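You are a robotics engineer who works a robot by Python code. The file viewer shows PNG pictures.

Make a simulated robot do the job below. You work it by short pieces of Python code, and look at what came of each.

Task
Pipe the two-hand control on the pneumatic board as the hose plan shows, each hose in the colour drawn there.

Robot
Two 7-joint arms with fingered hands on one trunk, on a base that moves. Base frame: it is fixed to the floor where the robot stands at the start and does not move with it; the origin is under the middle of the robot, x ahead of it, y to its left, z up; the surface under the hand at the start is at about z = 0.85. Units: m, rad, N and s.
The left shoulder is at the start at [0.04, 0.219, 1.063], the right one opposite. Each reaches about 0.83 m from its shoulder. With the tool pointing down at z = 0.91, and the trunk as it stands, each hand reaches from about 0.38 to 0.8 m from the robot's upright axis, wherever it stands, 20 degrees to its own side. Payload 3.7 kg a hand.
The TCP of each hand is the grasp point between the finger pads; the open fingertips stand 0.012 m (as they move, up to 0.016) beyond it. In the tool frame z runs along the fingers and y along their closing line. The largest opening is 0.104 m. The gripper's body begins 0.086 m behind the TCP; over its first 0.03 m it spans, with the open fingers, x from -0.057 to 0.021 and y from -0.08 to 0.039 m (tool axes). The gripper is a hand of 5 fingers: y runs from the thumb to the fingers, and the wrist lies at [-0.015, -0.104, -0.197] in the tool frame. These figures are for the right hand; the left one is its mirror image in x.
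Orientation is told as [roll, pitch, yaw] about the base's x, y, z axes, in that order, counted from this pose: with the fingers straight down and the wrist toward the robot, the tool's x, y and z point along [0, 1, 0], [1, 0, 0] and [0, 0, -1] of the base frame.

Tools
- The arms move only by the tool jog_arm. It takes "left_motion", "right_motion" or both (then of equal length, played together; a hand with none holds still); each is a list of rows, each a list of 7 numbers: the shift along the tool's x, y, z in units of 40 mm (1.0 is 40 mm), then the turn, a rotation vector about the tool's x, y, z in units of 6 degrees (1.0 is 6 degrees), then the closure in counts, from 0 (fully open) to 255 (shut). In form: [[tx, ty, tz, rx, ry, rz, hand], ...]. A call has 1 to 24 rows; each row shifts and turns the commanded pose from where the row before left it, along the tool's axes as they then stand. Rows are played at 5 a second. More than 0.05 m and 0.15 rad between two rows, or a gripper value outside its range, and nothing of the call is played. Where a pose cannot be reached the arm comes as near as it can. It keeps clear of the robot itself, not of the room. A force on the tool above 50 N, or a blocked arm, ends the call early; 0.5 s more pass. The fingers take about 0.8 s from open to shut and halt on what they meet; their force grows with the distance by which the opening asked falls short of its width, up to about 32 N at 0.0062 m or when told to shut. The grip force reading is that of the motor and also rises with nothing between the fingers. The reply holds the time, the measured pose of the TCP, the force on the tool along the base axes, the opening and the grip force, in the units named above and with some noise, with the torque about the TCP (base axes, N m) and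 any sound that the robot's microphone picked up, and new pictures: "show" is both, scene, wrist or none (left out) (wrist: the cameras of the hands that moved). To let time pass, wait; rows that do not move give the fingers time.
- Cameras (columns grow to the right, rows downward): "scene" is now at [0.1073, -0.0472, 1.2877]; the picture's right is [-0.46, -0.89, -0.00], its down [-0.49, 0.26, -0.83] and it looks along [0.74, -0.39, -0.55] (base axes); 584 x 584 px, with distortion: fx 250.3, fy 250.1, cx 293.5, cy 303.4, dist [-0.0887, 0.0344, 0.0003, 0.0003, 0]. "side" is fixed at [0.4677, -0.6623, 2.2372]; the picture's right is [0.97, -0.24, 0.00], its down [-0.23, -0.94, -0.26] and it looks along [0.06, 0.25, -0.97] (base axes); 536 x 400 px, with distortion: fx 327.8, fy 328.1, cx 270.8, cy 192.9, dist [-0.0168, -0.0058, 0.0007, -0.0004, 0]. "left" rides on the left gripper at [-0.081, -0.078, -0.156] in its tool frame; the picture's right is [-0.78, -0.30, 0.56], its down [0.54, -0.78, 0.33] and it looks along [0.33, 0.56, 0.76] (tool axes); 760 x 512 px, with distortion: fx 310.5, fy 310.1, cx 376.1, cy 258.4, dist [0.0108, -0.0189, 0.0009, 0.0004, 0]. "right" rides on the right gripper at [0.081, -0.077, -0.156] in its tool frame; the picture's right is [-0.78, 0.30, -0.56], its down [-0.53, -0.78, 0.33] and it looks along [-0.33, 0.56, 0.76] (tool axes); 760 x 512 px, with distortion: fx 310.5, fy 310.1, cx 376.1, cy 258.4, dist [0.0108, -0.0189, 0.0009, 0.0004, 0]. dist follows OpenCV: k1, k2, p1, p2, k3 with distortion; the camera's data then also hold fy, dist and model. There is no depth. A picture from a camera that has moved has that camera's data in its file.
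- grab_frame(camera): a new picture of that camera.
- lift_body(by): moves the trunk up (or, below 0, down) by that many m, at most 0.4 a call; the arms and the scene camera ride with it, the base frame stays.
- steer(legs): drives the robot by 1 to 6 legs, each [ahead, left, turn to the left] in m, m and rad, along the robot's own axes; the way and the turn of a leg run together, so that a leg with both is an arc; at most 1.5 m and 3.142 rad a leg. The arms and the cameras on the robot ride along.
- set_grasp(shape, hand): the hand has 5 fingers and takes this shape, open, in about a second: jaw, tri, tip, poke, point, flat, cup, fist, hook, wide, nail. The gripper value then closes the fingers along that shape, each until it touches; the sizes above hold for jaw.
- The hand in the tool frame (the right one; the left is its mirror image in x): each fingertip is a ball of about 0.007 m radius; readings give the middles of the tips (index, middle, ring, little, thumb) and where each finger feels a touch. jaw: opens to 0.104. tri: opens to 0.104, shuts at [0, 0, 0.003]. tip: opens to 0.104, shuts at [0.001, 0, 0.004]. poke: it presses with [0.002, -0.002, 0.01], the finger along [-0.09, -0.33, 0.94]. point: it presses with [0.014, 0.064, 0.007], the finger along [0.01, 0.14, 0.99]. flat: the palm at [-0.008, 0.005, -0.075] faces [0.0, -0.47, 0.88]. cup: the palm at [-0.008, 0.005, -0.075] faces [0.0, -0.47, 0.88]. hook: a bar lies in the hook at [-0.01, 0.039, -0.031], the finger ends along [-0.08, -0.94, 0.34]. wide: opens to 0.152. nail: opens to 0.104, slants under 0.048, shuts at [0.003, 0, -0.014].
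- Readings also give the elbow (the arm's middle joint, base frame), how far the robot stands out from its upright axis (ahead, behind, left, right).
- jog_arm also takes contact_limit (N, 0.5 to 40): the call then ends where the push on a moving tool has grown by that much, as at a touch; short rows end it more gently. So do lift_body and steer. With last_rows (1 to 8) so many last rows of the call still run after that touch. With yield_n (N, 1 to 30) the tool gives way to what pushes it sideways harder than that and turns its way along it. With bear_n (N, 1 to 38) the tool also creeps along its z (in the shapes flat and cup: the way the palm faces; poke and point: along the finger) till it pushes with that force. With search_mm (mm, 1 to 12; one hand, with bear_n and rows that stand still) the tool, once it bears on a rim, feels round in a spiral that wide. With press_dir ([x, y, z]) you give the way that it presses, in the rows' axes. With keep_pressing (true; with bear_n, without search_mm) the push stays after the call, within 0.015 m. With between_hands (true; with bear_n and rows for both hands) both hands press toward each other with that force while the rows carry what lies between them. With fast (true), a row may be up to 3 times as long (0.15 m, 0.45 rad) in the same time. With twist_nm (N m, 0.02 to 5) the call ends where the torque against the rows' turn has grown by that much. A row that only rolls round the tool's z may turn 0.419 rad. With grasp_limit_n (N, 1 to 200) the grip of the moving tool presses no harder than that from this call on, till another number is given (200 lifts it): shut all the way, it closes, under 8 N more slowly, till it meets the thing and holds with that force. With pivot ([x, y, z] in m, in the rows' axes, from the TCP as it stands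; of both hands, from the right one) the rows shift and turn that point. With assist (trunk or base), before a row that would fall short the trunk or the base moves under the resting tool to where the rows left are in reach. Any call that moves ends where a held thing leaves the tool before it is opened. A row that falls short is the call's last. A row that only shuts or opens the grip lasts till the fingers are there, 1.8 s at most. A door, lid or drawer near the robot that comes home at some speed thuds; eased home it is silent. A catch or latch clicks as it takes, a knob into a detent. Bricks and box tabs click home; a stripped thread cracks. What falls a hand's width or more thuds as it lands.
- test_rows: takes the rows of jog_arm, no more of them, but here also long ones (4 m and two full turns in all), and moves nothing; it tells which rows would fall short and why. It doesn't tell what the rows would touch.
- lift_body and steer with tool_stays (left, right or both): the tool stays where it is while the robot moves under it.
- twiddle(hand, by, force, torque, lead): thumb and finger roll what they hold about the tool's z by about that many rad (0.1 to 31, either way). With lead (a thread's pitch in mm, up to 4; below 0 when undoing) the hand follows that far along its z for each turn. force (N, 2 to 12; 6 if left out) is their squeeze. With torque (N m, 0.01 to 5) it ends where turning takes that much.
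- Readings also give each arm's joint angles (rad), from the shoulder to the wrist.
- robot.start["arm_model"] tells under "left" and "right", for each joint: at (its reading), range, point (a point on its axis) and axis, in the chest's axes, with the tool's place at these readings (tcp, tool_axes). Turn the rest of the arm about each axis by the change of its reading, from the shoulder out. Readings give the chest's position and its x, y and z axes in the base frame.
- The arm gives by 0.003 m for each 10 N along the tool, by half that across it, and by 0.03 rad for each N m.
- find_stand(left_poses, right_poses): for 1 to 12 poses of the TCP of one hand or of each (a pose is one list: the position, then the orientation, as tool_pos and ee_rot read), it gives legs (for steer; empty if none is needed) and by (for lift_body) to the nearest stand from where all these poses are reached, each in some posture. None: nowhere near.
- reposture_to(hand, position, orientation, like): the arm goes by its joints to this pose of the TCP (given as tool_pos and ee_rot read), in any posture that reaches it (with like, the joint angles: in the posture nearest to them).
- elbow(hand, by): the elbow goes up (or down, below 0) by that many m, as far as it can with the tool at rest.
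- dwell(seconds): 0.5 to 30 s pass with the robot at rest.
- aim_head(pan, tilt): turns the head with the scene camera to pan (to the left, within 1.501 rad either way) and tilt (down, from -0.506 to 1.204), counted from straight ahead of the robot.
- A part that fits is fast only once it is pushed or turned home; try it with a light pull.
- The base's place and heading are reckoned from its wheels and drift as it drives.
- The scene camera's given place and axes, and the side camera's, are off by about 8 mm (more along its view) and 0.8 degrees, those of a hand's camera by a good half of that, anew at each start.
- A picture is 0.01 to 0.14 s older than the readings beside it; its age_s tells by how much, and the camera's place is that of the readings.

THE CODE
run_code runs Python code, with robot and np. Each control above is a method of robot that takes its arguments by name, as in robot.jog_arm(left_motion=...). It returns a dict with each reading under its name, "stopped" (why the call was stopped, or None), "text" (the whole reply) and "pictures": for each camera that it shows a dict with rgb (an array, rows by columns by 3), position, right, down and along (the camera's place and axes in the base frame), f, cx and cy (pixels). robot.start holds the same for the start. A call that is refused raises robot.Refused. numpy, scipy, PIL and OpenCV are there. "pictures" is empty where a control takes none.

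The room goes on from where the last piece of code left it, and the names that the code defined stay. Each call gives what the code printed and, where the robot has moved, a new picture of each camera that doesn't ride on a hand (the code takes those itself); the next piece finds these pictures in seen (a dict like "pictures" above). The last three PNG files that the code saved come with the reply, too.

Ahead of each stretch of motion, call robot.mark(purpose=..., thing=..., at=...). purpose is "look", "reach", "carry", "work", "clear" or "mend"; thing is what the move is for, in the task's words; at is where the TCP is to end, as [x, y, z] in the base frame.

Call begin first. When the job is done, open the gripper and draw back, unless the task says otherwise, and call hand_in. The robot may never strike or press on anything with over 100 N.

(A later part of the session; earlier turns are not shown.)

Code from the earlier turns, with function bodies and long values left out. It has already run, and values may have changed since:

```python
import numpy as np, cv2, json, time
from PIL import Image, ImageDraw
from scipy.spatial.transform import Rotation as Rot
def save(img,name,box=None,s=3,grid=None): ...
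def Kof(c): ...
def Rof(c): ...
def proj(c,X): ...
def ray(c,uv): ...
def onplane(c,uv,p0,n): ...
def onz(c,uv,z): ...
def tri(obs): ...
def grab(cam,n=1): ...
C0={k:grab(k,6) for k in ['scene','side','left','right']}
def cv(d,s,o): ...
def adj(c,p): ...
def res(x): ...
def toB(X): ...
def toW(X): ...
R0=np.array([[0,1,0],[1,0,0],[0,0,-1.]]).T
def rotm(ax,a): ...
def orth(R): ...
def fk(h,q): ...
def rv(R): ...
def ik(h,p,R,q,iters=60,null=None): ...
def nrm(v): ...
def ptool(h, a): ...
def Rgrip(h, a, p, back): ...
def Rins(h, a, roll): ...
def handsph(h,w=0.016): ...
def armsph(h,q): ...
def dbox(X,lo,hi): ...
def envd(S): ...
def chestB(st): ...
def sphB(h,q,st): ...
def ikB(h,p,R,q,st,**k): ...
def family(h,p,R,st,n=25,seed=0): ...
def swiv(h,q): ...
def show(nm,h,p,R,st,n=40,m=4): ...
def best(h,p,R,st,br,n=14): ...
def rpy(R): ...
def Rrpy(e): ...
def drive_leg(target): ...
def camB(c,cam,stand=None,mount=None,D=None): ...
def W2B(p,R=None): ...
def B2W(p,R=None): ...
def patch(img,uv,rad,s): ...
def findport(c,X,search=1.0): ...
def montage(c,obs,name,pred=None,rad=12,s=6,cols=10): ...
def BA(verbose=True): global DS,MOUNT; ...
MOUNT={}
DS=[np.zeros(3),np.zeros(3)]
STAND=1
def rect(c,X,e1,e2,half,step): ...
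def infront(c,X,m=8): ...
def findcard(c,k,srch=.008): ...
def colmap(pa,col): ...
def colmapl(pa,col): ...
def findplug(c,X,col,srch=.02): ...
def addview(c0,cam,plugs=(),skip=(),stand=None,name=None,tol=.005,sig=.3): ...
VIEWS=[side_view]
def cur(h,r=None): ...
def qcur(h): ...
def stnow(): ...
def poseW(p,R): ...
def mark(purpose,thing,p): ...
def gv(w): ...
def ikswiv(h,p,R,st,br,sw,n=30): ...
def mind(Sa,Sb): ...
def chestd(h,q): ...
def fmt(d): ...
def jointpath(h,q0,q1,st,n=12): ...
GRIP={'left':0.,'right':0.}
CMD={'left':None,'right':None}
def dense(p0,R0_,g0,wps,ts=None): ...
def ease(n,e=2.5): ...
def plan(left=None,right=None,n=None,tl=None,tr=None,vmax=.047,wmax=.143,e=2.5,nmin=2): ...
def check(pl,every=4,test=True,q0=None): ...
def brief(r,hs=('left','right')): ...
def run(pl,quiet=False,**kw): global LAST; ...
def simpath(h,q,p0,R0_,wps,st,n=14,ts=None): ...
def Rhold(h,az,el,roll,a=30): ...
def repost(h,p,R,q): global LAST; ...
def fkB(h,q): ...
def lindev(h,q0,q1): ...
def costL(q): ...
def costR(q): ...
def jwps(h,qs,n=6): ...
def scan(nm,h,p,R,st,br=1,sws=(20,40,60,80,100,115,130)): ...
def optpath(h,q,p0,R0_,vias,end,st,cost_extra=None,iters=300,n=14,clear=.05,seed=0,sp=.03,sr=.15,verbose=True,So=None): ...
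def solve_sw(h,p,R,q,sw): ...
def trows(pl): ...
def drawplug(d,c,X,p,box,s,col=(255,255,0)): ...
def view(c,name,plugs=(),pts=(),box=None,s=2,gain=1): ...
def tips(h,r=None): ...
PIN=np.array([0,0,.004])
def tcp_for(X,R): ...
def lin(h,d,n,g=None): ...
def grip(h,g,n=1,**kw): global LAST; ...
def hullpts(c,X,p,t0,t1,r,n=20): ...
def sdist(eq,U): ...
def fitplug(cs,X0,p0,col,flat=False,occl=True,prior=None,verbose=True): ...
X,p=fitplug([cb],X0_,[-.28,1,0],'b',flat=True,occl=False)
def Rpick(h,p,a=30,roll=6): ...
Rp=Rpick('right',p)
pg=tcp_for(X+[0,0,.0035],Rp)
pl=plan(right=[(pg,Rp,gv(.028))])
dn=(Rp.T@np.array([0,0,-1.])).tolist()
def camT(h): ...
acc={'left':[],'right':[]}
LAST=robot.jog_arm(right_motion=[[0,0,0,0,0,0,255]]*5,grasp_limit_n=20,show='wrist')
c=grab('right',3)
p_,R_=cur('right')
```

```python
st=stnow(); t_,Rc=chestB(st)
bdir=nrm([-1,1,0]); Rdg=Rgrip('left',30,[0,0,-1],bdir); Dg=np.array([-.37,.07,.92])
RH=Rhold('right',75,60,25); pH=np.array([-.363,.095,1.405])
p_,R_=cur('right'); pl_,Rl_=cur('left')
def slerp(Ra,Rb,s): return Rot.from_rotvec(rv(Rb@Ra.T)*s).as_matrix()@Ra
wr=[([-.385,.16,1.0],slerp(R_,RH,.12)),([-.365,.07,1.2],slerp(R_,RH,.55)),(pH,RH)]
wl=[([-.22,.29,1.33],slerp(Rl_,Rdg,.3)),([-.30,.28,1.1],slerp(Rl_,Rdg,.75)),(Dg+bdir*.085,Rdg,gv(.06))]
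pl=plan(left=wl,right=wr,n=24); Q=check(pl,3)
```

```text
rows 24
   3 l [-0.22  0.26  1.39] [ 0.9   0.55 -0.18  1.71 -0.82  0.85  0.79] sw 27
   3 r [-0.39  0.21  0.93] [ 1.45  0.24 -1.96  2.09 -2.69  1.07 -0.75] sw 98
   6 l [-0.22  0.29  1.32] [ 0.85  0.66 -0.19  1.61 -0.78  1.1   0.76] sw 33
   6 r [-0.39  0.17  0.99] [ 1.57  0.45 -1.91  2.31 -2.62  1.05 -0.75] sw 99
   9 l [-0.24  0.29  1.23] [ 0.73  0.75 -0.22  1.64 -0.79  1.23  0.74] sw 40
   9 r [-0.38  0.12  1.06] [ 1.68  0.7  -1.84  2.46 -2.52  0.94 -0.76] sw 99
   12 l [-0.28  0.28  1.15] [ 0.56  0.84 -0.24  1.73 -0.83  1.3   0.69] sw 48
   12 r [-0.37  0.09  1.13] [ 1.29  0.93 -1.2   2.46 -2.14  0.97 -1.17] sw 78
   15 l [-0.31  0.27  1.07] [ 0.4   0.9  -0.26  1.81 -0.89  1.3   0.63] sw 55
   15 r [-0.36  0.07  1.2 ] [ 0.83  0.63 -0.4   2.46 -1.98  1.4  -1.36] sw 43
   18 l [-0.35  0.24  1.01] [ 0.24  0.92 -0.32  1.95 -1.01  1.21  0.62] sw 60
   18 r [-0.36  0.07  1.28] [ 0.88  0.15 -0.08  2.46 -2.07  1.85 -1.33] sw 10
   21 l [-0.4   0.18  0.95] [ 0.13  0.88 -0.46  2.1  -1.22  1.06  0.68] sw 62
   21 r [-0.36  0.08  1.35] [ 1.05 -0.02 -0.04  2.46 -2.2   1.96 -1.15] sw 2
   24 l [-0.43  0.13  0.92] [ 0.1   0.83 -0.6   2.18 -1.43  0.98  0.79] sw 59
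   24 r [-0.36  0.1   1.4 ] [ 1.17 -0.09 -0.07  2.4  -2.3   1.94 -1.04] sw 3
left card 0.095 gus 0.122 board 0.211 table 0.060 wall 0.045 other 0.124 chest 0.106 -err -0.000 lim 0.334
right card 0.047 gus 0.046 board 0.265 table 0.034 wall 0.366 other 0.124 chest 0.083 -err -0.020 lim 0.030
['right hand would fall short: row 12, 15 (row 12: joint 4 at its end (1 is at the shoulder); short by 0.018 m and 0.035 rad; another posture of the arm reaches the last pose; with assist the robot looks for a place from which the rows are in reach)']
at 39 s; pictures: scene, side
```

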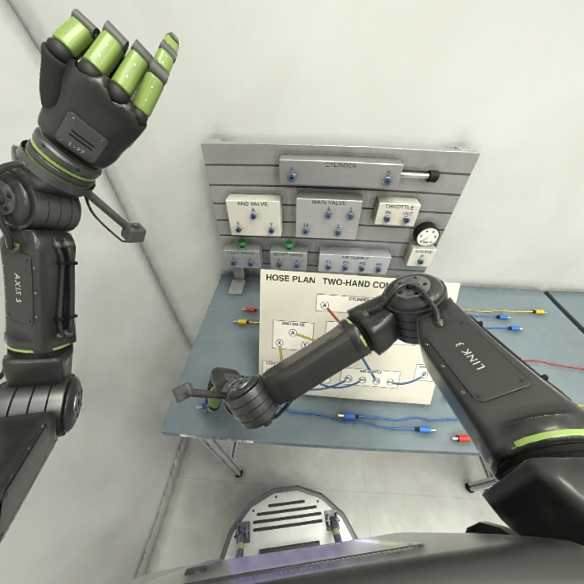

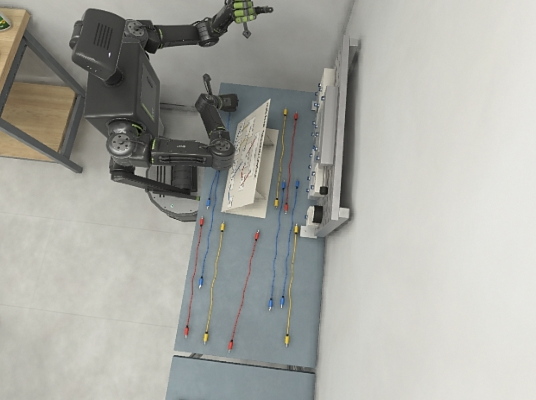

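```python
res_=[]
for D_ in ([-.36,.08],[-.35,.13],[-.34,.17]):
  for az,el,roll in [(90,60,30),(90,60,50),(60,60,60),(60,60,80),(90,40,30),(60,40,60),(60,40,80),(30,40,90),(90,20,20),(60,20,60),(30,20,90),(30,60,100)]:
    RH=Rhold('right',az,el,roll); ph=RH@ptool('right',30); off=.045*np.array([ph[0],ph[1],0]); pH=np.r_[D_,1.405-.02*np.cos(np.radians(el))]+off
    q1,L,w=simpath('right',qcur('right'),p_,R_,[((p_+pH)/2+[.02,0,0],slerp(R_,RH,.5)),(pH,RH)],st,12)
    res_.append((-min(w['lim'],.3)*10+L*.3,D_,az,el,roll,q1.round(2),round(swiv('right',q1)),fmt(w)))
for x in sorted(res_,key=lambda x:x[0])[:12]: print(x)
```

```text
(np.float64(-2.3846872837085655), [-0.34, 0.17], 60, 20, 60, array([ 2.01,  0.41, -1.23,  1.58, -1.16,  1.22, -0.74]), 85, 'card 0.050 gus 0.076 board 0.263 table 0.069 wall 0.343 chest 0.117 -err -0.000 lim 0.303 j6 0.956')
(np.float64(-2.3524371585376667), [-0.35, 0.13], 60, 20, 60, array([ 2.04,  0.54, -1.24,  1.69, -1.1 ,  1.22, -0.75]), 84, 'card 0.050 gus 0.071 board 0.263 table 0.069 wall 0.353 chest 0.118 -err -0.000 lim 0.299 j6 0.952')
(np.float64(-2.2773822102889603), [-0.34, 0.17], 30, 20, 90, array([ 1.87,  0.59, -1.19,  1.89, -1.4 ,  0.88, -0.06]), 81, 'card 0.047 gus 0.068 board 0.261 table 0.069 wall 0.336 chest 0.119 -err -0.000 lim 0.288 j6 0.841')
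(np.float64(-2.27005552514526), [-0.34, 0.17], 60, 40, 80, array([ 1.81,  0.58, -1.27,  1.74, -0.89,  0.72, -1.09]), 82, 'card 0.047 gus 0.073 board 0.241 table 0.069 wall 0.312 chest 0.119 -err -0.000 lim 0.297 j6 0.626')
(np.float64(-2.259692100572005), [-0.36, 0.08], 60, 20, 60, array([ 2.07,  0.7 , -1.25,  1.79, -1.01,  1.24, -0.79]), 83, 'card 0.048 gus 0.064 board 0.263 table 0.069 wall 0.363 chest 0.119 -err -0.000 lim 0.293 j6 0.943')
(np.float64(-2.203033045301067), [-0.35, 0.13], 30, 20, 90, array([ 1.89,  0.72, -1.2 ,  1.98, -1.3 ,  0.87, -0.1 ]), 81, 'card 0.046 gus 0.062 board 0.265 table 0.069 wall 0.346 chest 0.120 -err -0.000 lim 0.283 j6 0.829')
(np.float64(-2.1908188325788043), [-0.35, 0.13], 60, 40, 80, array([ 1.83,  0.71, -1.28,  1.84, -0.81,  0.73, -1.13]), 81, 'card 0.046 gus 0.068 board 0.249 table 0.069 wall 0.322 chest 0.121 -err -0.000 lim 0.292 j6 0.613')
(np.float64(-2.1088307299437075), [-0.34, 0.17], 90, 20, 20, array([ 2.15,  0.37, -1.28,  1.66, -1.38,  1.24, -1.15]), 95, 'card 0.054 gus 0.081 board 0.263 table 0.069 wall 0.365 chest 0.115 -err -0.000 lim 0.268 j6 1.012')
(np.float64(-2.1026377520161783), [-0.36, 0.08], 30, 20, 90, array([ 1.93,  0.9 , -1.22,  2.06, -1.16,  0.87, -0.2 ]), 79, 'card 0.045 gus 0.055 board 0.265 table 0.069 wall 0.355 chest 0.122 -err -0.000 lim 0.277 j6 0.807')
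(np.float64(-2.0779508135948284), [-0.36, 0.08], 60, 40, 80, array([ 1.86,  0.87, -1.29,  1.92, -0.69,  0.77, -1.21]), 80, 'card 0.045 gus 0.061 board 0.258 table 0.069 wall 0.332 chest 0.122 -err -0.000 lim 0.286 j6 0.596')
(np.float64(-2.0651971079448224), [-0.34, 0.17], 60, 40, 60, array([ 1.93,  0.58, -1.27,  1.87, -1.39,  0.81, -0.67]), 86, 'card 0.049 gus 0.074 board 0.264 table 0.069 wall 0.366 chest 0.118 -err -0.000 lim 0.261 j6 0.771')
(np.float64(-2.039763410935614), [-0.35, 0.13], 90, 20, 20, array([ 2.17,  0.49, -1.28,  1.77, -1.32,  1.24, -1.15]), 94, 'card 0.053 gus 0.078 board 0.263 table 0.070 wall 0.368 chest 0.110 -err -0.000 lim 0.264 j6 1.012')
at 39 s; pictures: none, as the robot has not moved
```

```python
RH=Rhold('right',60,20,60); ph=RH@ptool('right',30); Dg=np.array([-.365,.08,.92]); pH=np.r_[Dg[:2],1.395]+.045*np.array([ph[0],ph[1],0])
wr=[([-.375,.17,1.08],slerp(R_,RH,.35)),(pH+[-.012,0,-.12],slerp(R_,RH,.85)),(pH,RH)]
wl=[([-.22,.28,1.33],slerp(Rl_,Rdg,.3)),([-.30,.27,1.1],slerp(Rl_,Rdg,.75)),(Dg+bdir*.085,Rdg,gv(.06))]
pl=plan(left=wl,right=wr,n=24,tr=[.35,.68,1]); Q=check(pl,6)
if trows(pl).startswith('every'):
    mark('carry','blue hose',pH); run(pl); print(LAST.get('right_touch'))
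    for i in range(3):
        c=grab('left'); save(c['rgb'],'abc'[i]+'.png',None,1.3)
        if i<2: time.sleep(.4)
```

```text
rows 24
   6 l [-0.22  0.28  1.32] [ 0.84  0.66 -0.2   1.63 -0.79  1.08  0.77] sw 33
   6 r [-0.38  0.19  1.01] [ 1.6   0.37 -1.8   2.19 -2.34  1.03 -0.76] sw 98
   12 l [-0.28  0.27  1.15] [ 0.57  0.83 -0.26  1.75 -0.84  1.27  0.71] sw 48
   12 r [-0.37  0.14  1.17] [ 1.84  0.7  -1.52  2.23 -1.61  0.98 -0.84] sw 94
   18 l [-0.35  0.23  1.01] [ 0.26  0.91 -0.33  1.95 -1.    1.2   0.62] sw 60
   18 r [-0.35  0.12  1.32] [ 1.99  0.76 -1.31  2.   -1.13  1.12 -0.79] sw 86
   24 l [-0.43  0.14  0.92] [ 0.11  0.85 -0.59  2.16 -1.39  0.99  0.76] sw 61
   24 r [-0.34  0.12  1.4 ] [ 2.09  0.69 -1.25  1.78 -0.99  1.25 -0.78] sw 83
left card 0.093 gus 0.123 board 0.211 table 0.060 wall 0.046 other 0.112 chest 0.112 -err -0.000 lim 0.357
right card 0.048 gus 0.061 board 0.264 table 0.035 wall 0.365 other 0.112 chest 0.108 -err -0.000 lim 0.182
['every row is in reach']
STOPPED stopped in row 17 (right hand): the held thing left the tool; the commanded pose is now the measured one
  ! left joints allow a turn about the tool's z of: [2.269, -2.967]
  ! right joints allow a turn about the tool's z of: [6.283, -3.84]
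  ! stopped in row 17 (right hand): the held thing left the tool; the commanded pose is now the measured one
l p [-316.   262.  1065.3] F [-0.8 -1.   0.4] T [-0.02  0.02 -0.01] w 0.0590 gf 0 q [ 0.39  0.9  -0.28  1.84 -0.9   1.26  0.64] sw 56 dev [109.1 121.9 145.3] 13.9deg
r p [-358.2  114.2 1262.8] F [ 0.2  0.4 -0.1] T [ 0.   -0.01  0.02] w 0.0000 gf 5 q [ 1.92  0.78 -1.36  2.12 -1.26  1.07 -0.81] sw 88 dev [ -14.4   -2.4 -132.2] 10.7deg
None
at 46 s; pictures: scene, side, a.png, b.png, c.png
```

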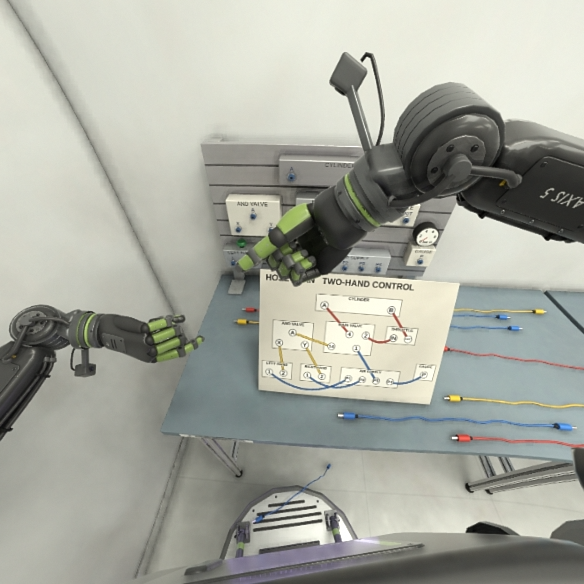

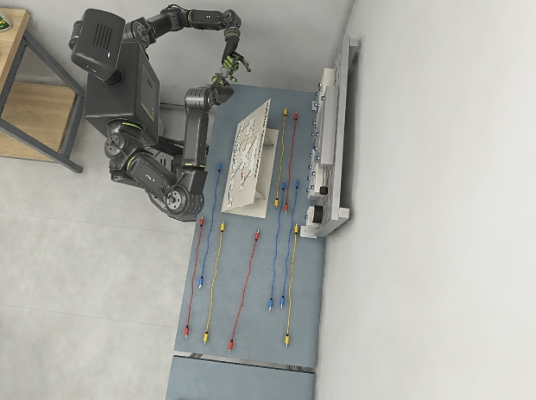

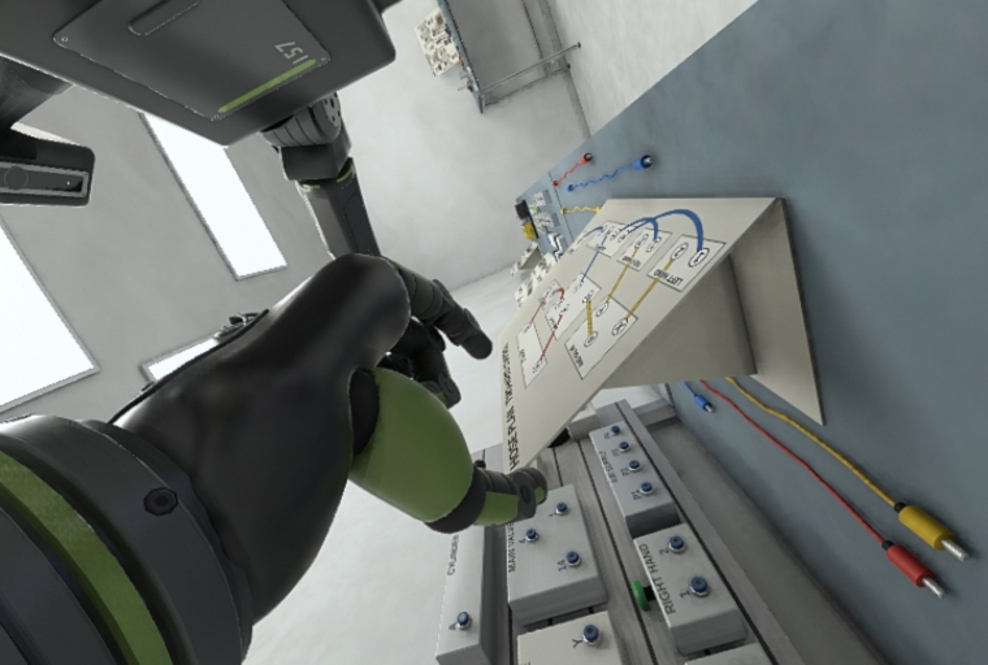

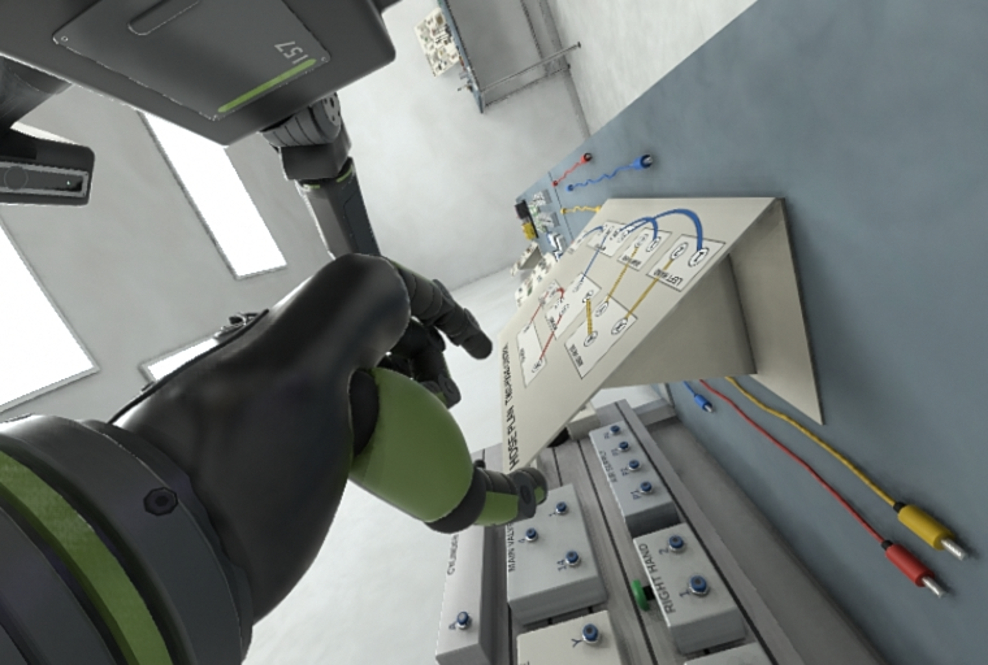

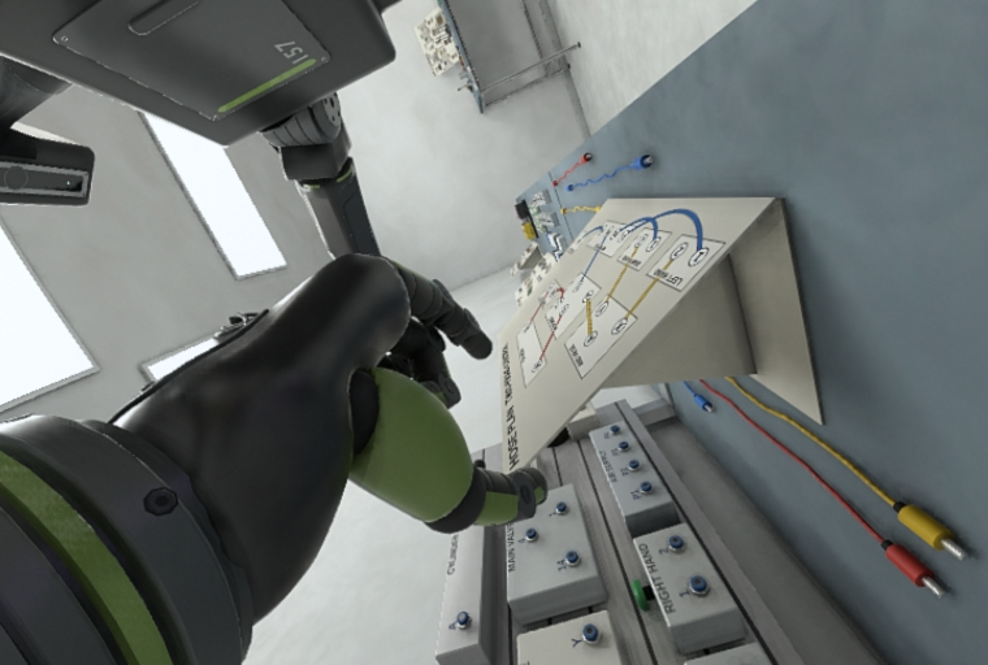

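```python
CMD['left']=CMD['right']=None
cs=grab('scene',8); cr=grab('right',4); cd=grab('side',4); cl=grab('left',6)
view(camB(cs,'scene'),'a.png',box=(200,430,400,584),s=6,gain=1.3)
save(cr['rgb'],'b.png',None,1.5)
view(camB(cd,'side'),'c.png',box=(100,80,260,260),s=6,gain=1.5)
v=addview(cl,'left',['y2a','r3a'],tol=.01); print(list(v['obs'])); BA()
print(LAST['text'])
```

```text
['CA', 'M4', 'M1', 'M14', 'AY', 'R1', 'R2', 'P1', 'P2', 'P3', 'P4', 'cA', 'cAA', 'cX', 'cY', 'cL1', 'y2a', 'r3a']
left [ 0.5  2.3 -0.9 -5.9 -4.4  3.6]
right [ 0.3  1.  -3.6 -1.5  7.6 -0.9]
scene [  0.8  -7.7  -2.5  -4.7  -0.7 -11.2]
side [ 4.4 -5.  -3.  -6.2  9.5 10.9]
stands [[0.0, 0.0, 0.0], [-0.4, -0.9, 0.3]]
rms [('side', 0.2), ('left', 0.07), ('right', 0.17), ('scene', 0.1), ('left', 0.12), ('right', 0.1), ('scene', 0.11), ('right', 0.12), ('right', 0.12), ('right', 0.14), ('left', 0.79)]
t: 42.6
left_tool_pos: [0.5661, 0.1567, 1.0653]
left_ee_rot: [1.271, -0.058, -2.658]
left_contact_force: [-1.1, -0.7, 0.4]
left_torque: [-0.01, 0.02, -0.01]
left_grip_width: 0.059
left_gripper_force: 0.1
left_shape: tip
left_fingertips: [[-0.0004, 0.0369, 0.0041], [0.0095, -0.0038, -0.0467], [0.0251, -0.0073, -0.0553], [0.0364, -0.0073, -0.0627], [-0.0006, -0.0382, 0.0023]]
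left_joint angles: [0.386, 0.899, -0.278, 1.843, -0.902, 1.265, 0.642]
left_elbow: [0.3304, 0.5113, 1.054]
right_tool_pos: [0.4735, 0.0341, 1.2628]
right_ee_rot: [1.031, 0.806, -0.362]
right_contact_force: [0.3, 0.3, -0.1]
right_torque: [0.0, -0.01, 0.02]
right_grip_width: 0.0
right_gripper_force: 5.3
right_shape: tip
right_fingertips: [[0.0012, 0.0058, 0.0038], [-0.0087, -0.004, -0.0473], [-0.0256, -0.007, -0.0554], [-0.0368, -0.0078, -0.0621], [-0.0003, -0.0076, 0.0027]]
right_joint angles: [1.925, 0.782, -1.356, 2.117, -1.258, 1.066, -0.81]
right_elbow: [0.2887, -0.3858, 1.3203]
left joints allow a turn about the tool's z of: [2.269, -2.967]
right joints allow a turn about the tool's z of: [6.283, -3.84]
trunk travel left (down, up): [-0.47, 0.001]
robot x, y, heading: [0.1134, 0.0814, -0.19]
stands out: [0.474, 0.288, 0.542, 0.496]
chest position: [0.116, 0.0832, 1.2318]
chest axes: [[0.9819, -0.1893, -0.0025], [0.1893, 0.9819, -0.0007], [0.0026, 0.0002, 1.0]]
head pan, tilt: [-0.12, 0.799]
stopped in row 17 (right hand): the held thing left the tool; the commanded pose is now the measured one
at 60 s; pictures: a.png, b.png, c.png
```

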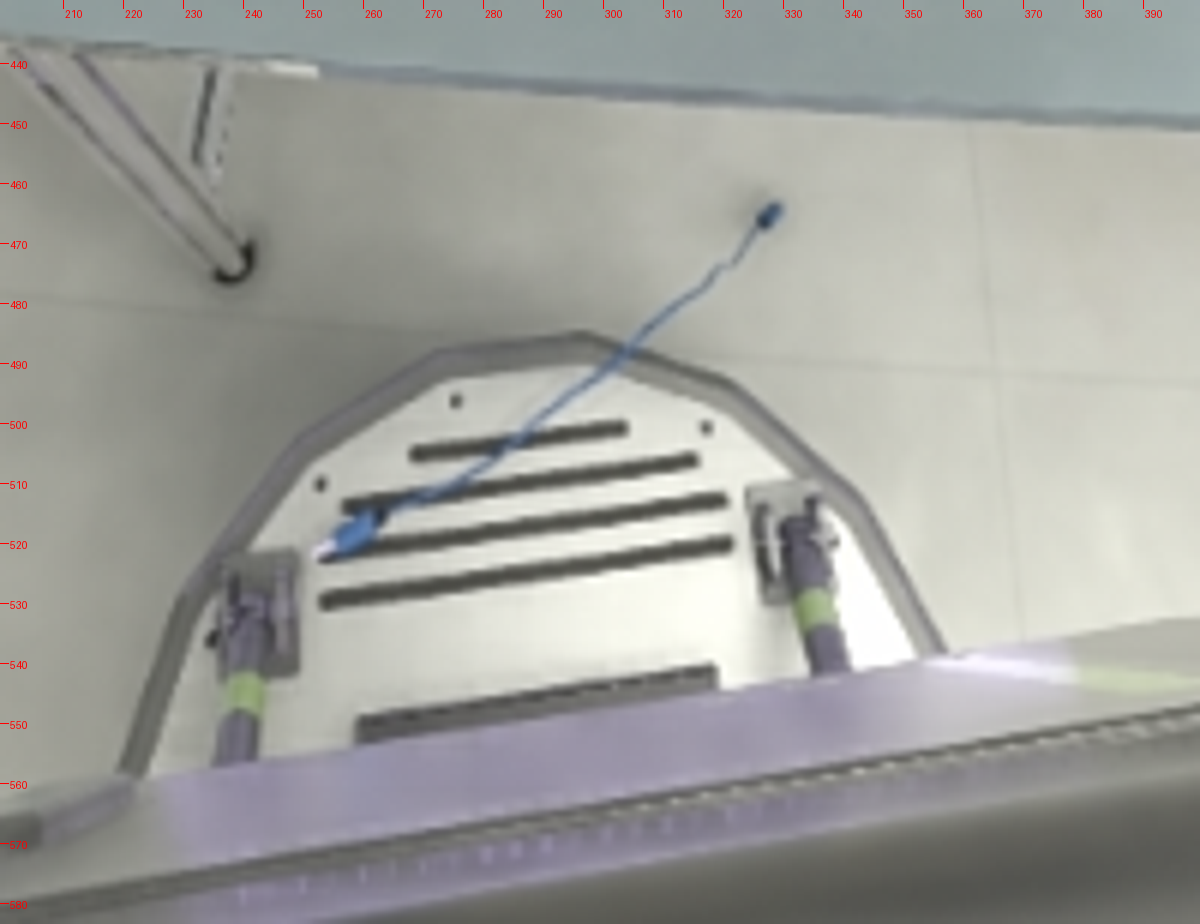

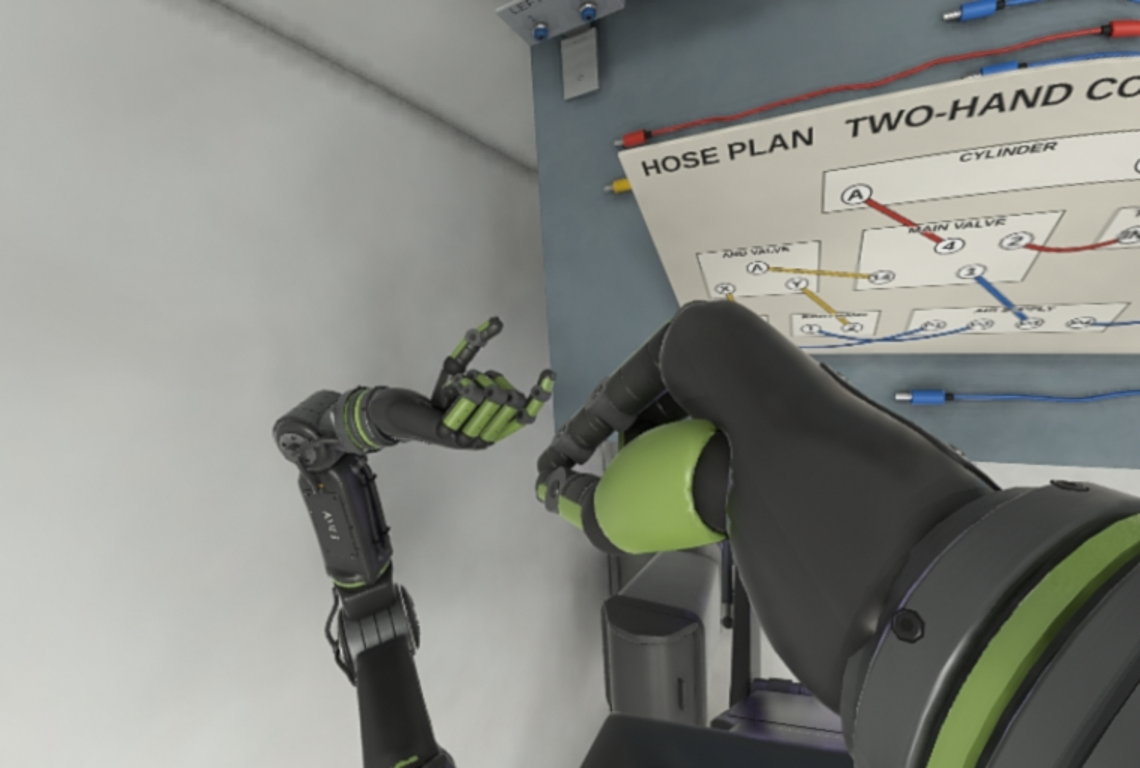

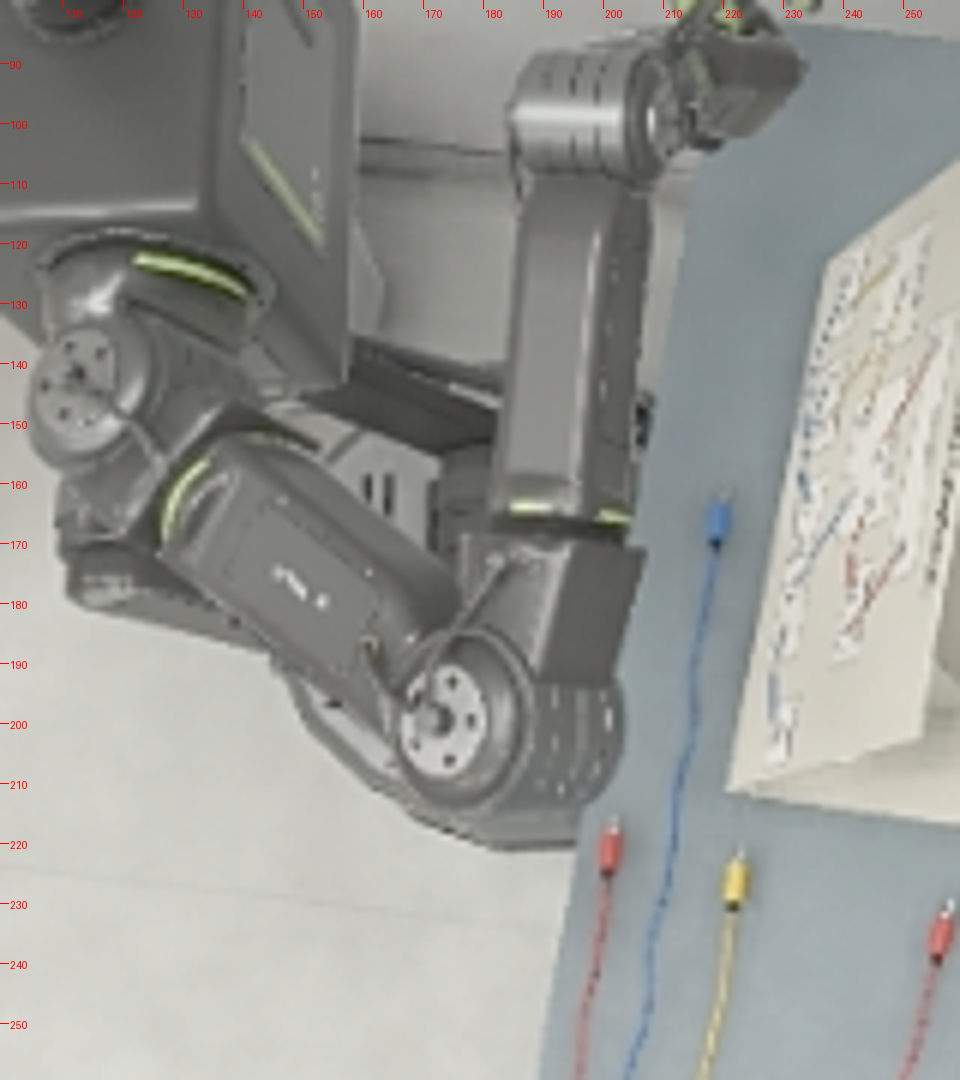

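```python
VIEWS.pop(); BA(False)
cs=grab('scene',6); cb=camB(cs,'scene'); st=stnow(); print(st)
for z in (.15,.2,.25,.3):
    e=[onz(cb,uv,z) for uv in [(296.5,484.5),(272,487.5),(321,492),(344,511),(230,528)]]
    print(z,[round(float(np.hypot(x[0]-st[0],x[1]-st[1])),3) for x in e],onz(cb,(258,518.5),z+.007))
print('floor plug',onz(cb,(327.5,465.5),.007))
view(cb,'a.png',box=(200,430,400,584),s=6,gain=1.3)
def tlong(h,wps,n=24):
    pl=plan(**{h:wps},n=n,vmax=1,wmax=2,e=.5); return robot.test_rows(**{h+'_motion':pl[h]['rows'].tolist()})['text'].split('\n')[0]
for z in (.2,.25,.3,.35):
    Xb=onz(cb,(258,518.5),z); 
    for yaw in (-60,-90,-120):
        R=rotm([0,0,1],np.radians(yaw))@R0
        print(z,yaw,robot.find_stand(left_poses=[poseW(Xb,R)])['text'].replace('\n',' '))
t_,Rc=chestB(st)
for xy in [(.3,.3),(.2,.38),(.05,.42),(.35,.2)]:
    X=Rc@np.r_[xy,0]+np.r_[t_[:2],.012]
    print(xy,[robot.find_stand(left_poses=[poseW(X,rotm([0,0,1],st[2]+np.radians(yaw))@R0)])['text'].replace('\n',' ') for yaw in (0,45,90)])
```

```text
(np.float64(-0.7094540357186823), np.float64(0.0313475484984504), np.float64(0.17782250169863914), np.float64(1.2318))
0.15 [0.27, 0.272, 0.273, 0.278, 0.272] [-0.567  0.176  0.157]
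0.2 [0.264, 0.265, 0.266, 0.27, 0.264] [-0.568  0.17   0.207]
0.25 [0.258, 0.259, 0.259, 0.262, 0.255] [-0.569  0.165  0.257]
0.3 [0.252, 0.252, 0.252, 0.254, 0.247] [-0.57   0.16   0.307]
floor plug [-0.33  -0.123  0.007]
0.2 -60 legs: [[-0.075, -0.075, 0.0]] by: -0.4
0.2 -90 legs: [[-0.075, -0.15, 0.0], [0.0, 0.0, -0.262]] by: -0.4
0.2 -120 legs: [[-0.075, -0.15, 0.0], [0.0, 0.0, -0.262]] by: -0.4
0.25 -60 legs: [[-0.075, -0.075, 0.0]] by: -0.4
0.25 -90 legs: [[-0.075, -0.075, 0.0]] by: -0.4
0.25 -120 legs: [[-0.075, -0.15, 0.0]] by: -0.4
0.3 -60 legs: [] by: -0.3
0.3 -90 legs: [] by: -0.3
0.3 -120 legs: [] by: -0.3
0.35 -60 legs: [] by: -0.3
0.35 -90 legs: [] by: -0.3
0.35 -120 legs: [] by: -0.3
(0.3, 0.3) ['legs: None by: None', 'legs: None by: None', 'legs: None by: None']
(0.2, 0.38) ['legs: None by: None', 'legs: None by: None', 'legs: None by: None']
(0.05, 0.42) ['legs: None by: None', 'legs: None by: None', 'legs: None by: None']
(0.35, 0.2) ['legs: None by: None', 'legs: None by: None', 'legs: None by: None']
at 75 s; pictures: scene, side, a.png
```

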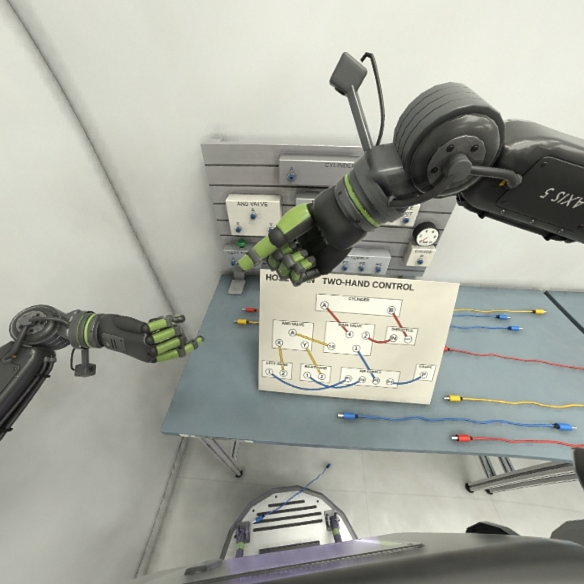

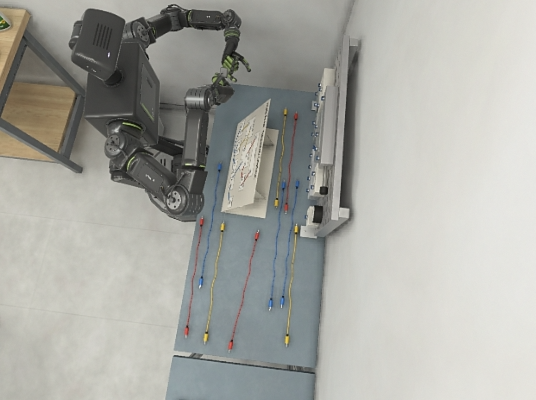

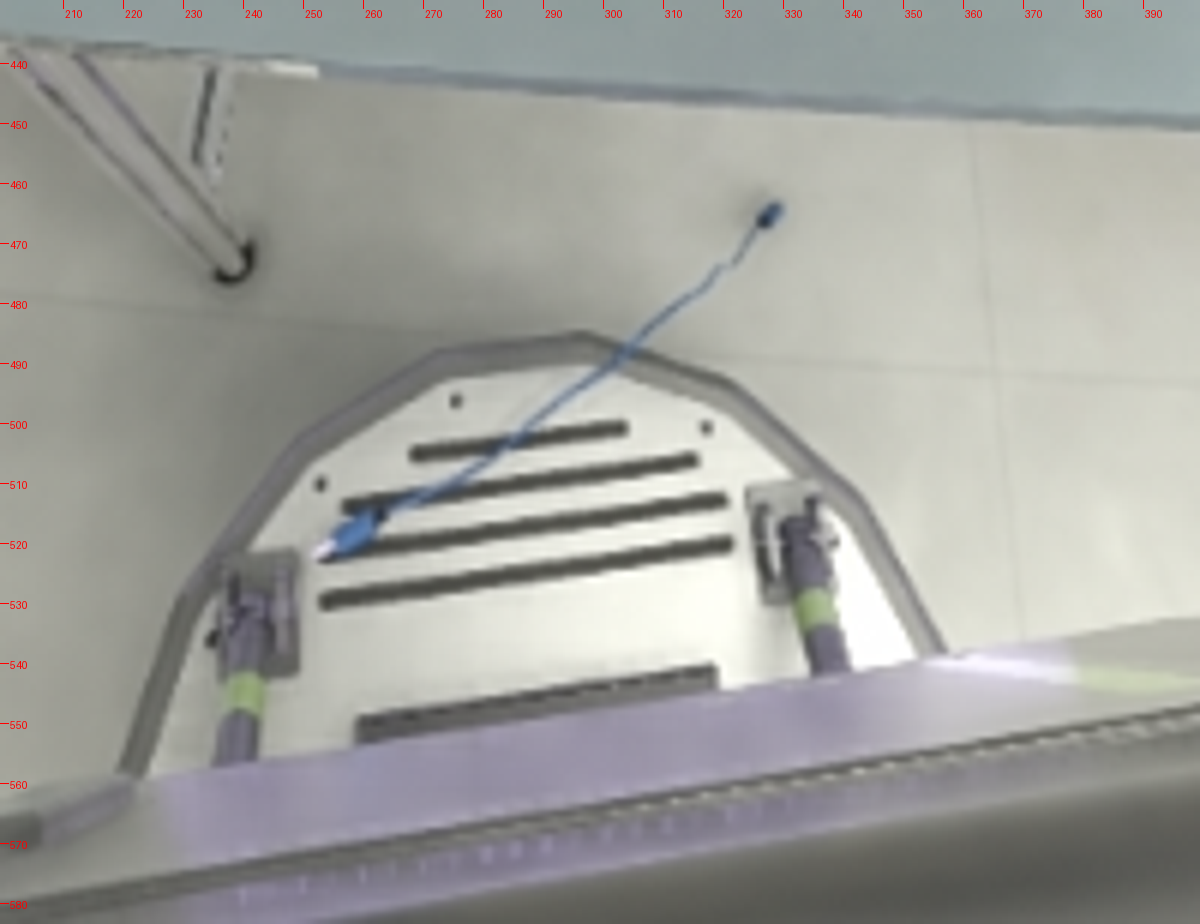

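```python
def drive(target,**kw):
    global LAST,STAND
    x,y,hd=LAST['robot x, y, heading']; tw,Rw=B2W([target[0],target[1],0],rotm([0,0,1],target[2]))
    dh=np.arctan2(Rw[1,0],Rw[0,0])-hd; dh=(dh+np.pi)%(2*np.pi)-np.pi
    d=rotm([0,0,1],-hd-dh/2)@(tw-np.array([x,y,0])); k=1 if abs(dh)<1e-3 else (dh/2)/np.sin(dh/2)
    LAST=robot.steer(legs=[[float(d[0]*k),float(d[1]*k),float(dh)]],**kw); CMD['left']=CMD['right']=None
    DS.append(np.array(DS[STAND])); STAND=len(DS)-1
    print('stand',np.round(stnow(),3),LAST['stopped'])
mark('mend','fallen blue hose',cur('left')[0]+[-.26,-.4,0])
drive((-.97,-.28,0.0))
cs=grab('scene',4); cd=grab('side',4)
view(camB(cs,'scene'),'a.png',box=(60,350,460,584),s=3,gain=1.2)
view(camB(cd,'side'),'b.png',box=(60,80,260,320),s=5,gain=1.2)
```

```text
stand [-0.967 -0.282  0.007  1.233] None
at 79 s; pictures: scene, side, a.png, b.png
```

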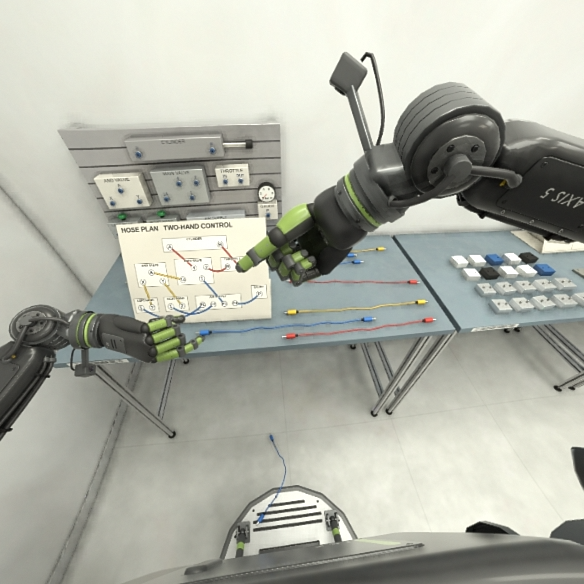

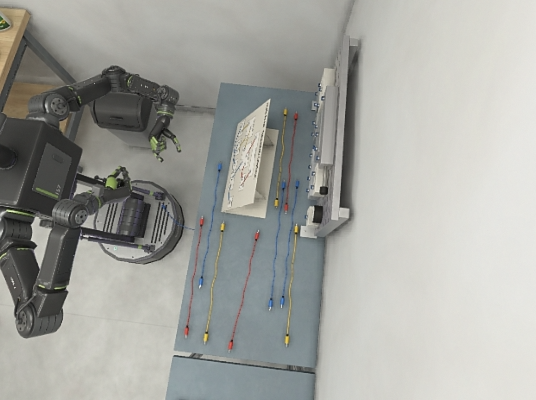

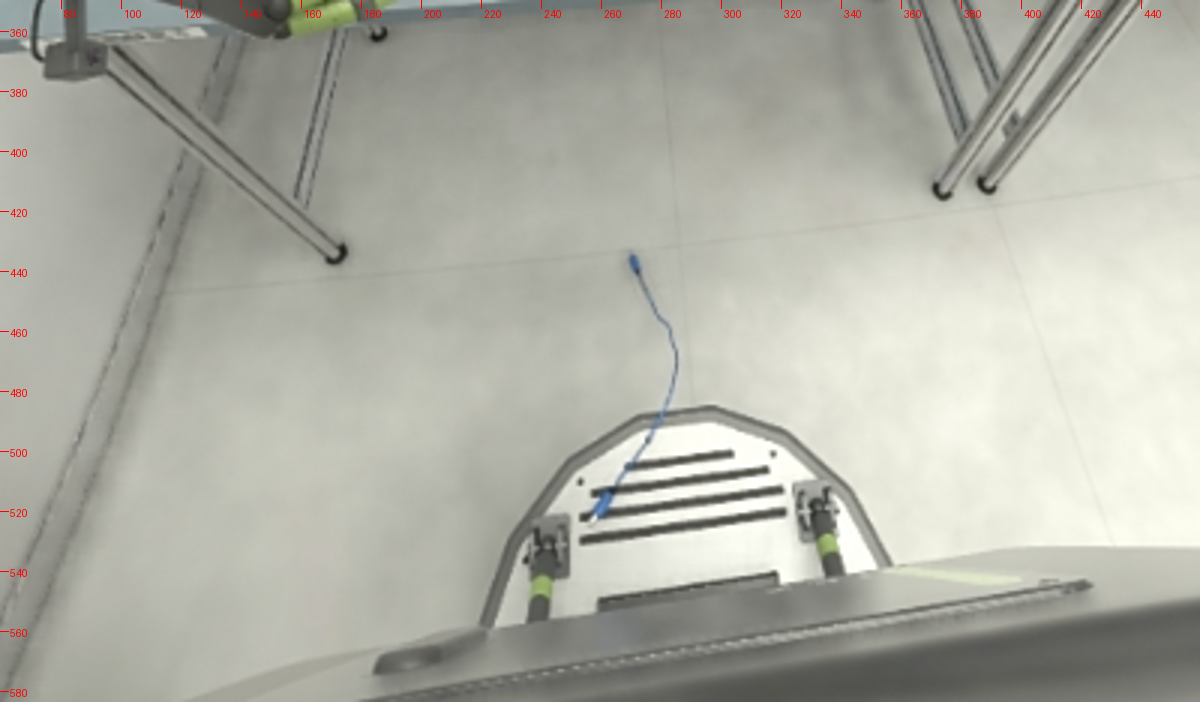

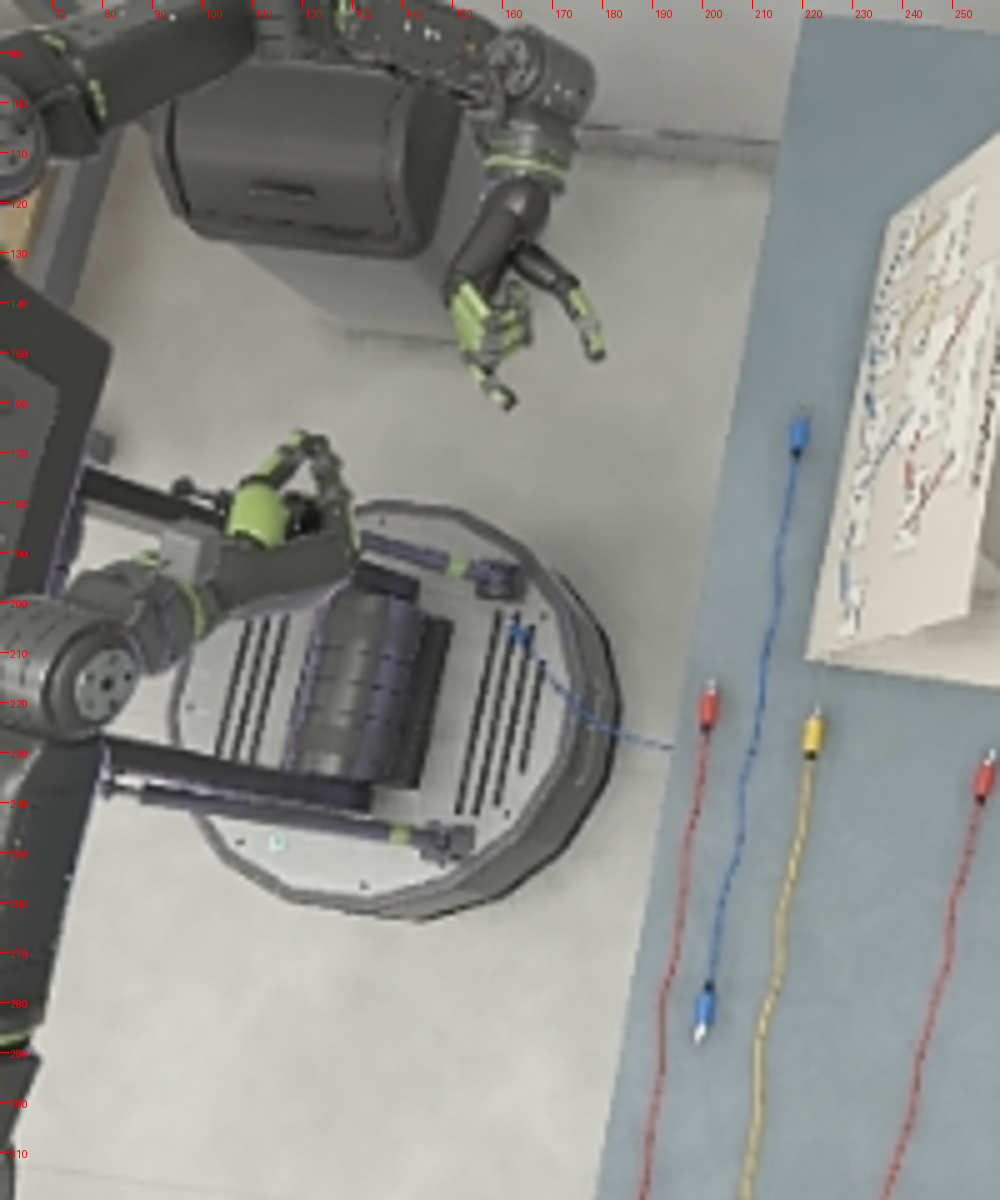

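```python
cs=grab('scene',10); cd=grab('side',10); cl=grab('left',4); cr=grab('right',4)
v=addview(cs,'scene',['b2a','b2b','r1a','y1a','y1b','r1b','r2b'],tol=.02); print(list(v['obs'])); BA()
S_=camB(cs,'scene'); D_=camB(cd,'side'); st=stnow(); t_,Rc=chestB(st)
def toRob(X): return Rc.T@(np.array(X)-np.r_[t_[:2],0])
Xt=tri([(S_,(260.3,517.5)),(D_,(162.6,205.8))]); print('top',Xt,toRob(Xt),proj(S_,Xt),proj(D_,Xt))
Xf=onz(S_,(271,437.3),.008); print('floor',Xf,toRob(Xf))
view(S_,'a.png',box=(230,420,330,530),s=10,gain=1.2)
view(D_,'b.png',box=(140,180,220,250),s=12,gain=1.2)
Image.fromarray(np.hstack([cl['rgb'],cr['rgb']]).astype(np.uint8)).save('c.png')
```

```text
['CA', 'CB', 'M4', 'M2', 'M1', 'M14', 'AA', 'AX', 'AY', 'TI', 'TO', 'GP', 'cA', 'cB', 'c4', 'c2', 'c1', 'cIN', 'cAA', 'cX', 'cY', 'cL1', 'cP4', 'cP', 'b2a', 'b2b', 'r1a', 'y1a', 'y1b', 'r1b', 'r2b']
left [-0.3  2.2  0.9 -5.1 -3.8  2.4]
right [-0.7  0.1 -2.2  0.3  8.2 -1.2]
scene [ -0.   -7.   -1.   -2.3  -1.5 -11.1]
side [ 1.9 -6.7 -2.7 -6.7 12.7  9.1]
stands [[0.0, 0.0, 0.0], [-0.6, -0.8, 0.6], [-1.2, -0.4, -1.6]]
rms [('side', 0.19), ('left', 0.07), ('right', 0.16), ('scene', 0.08), ('left', 0.09), ('right', 0.1), ('scene', 0.1), ('right', 0.11), ('right', 0.1), ('right', 0.03), ('scene', 0.09)]
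top [-0.803 -0.18   0.27 ] [0.166 0.099 0.27 ] [[260.235 517.49 ]] [[162.586 205.837]]
floor [-0.455 -0.221  0.008] [0.513 0.056 0.008]
at 79 s; pictures: a.png, b.png, c.png
```

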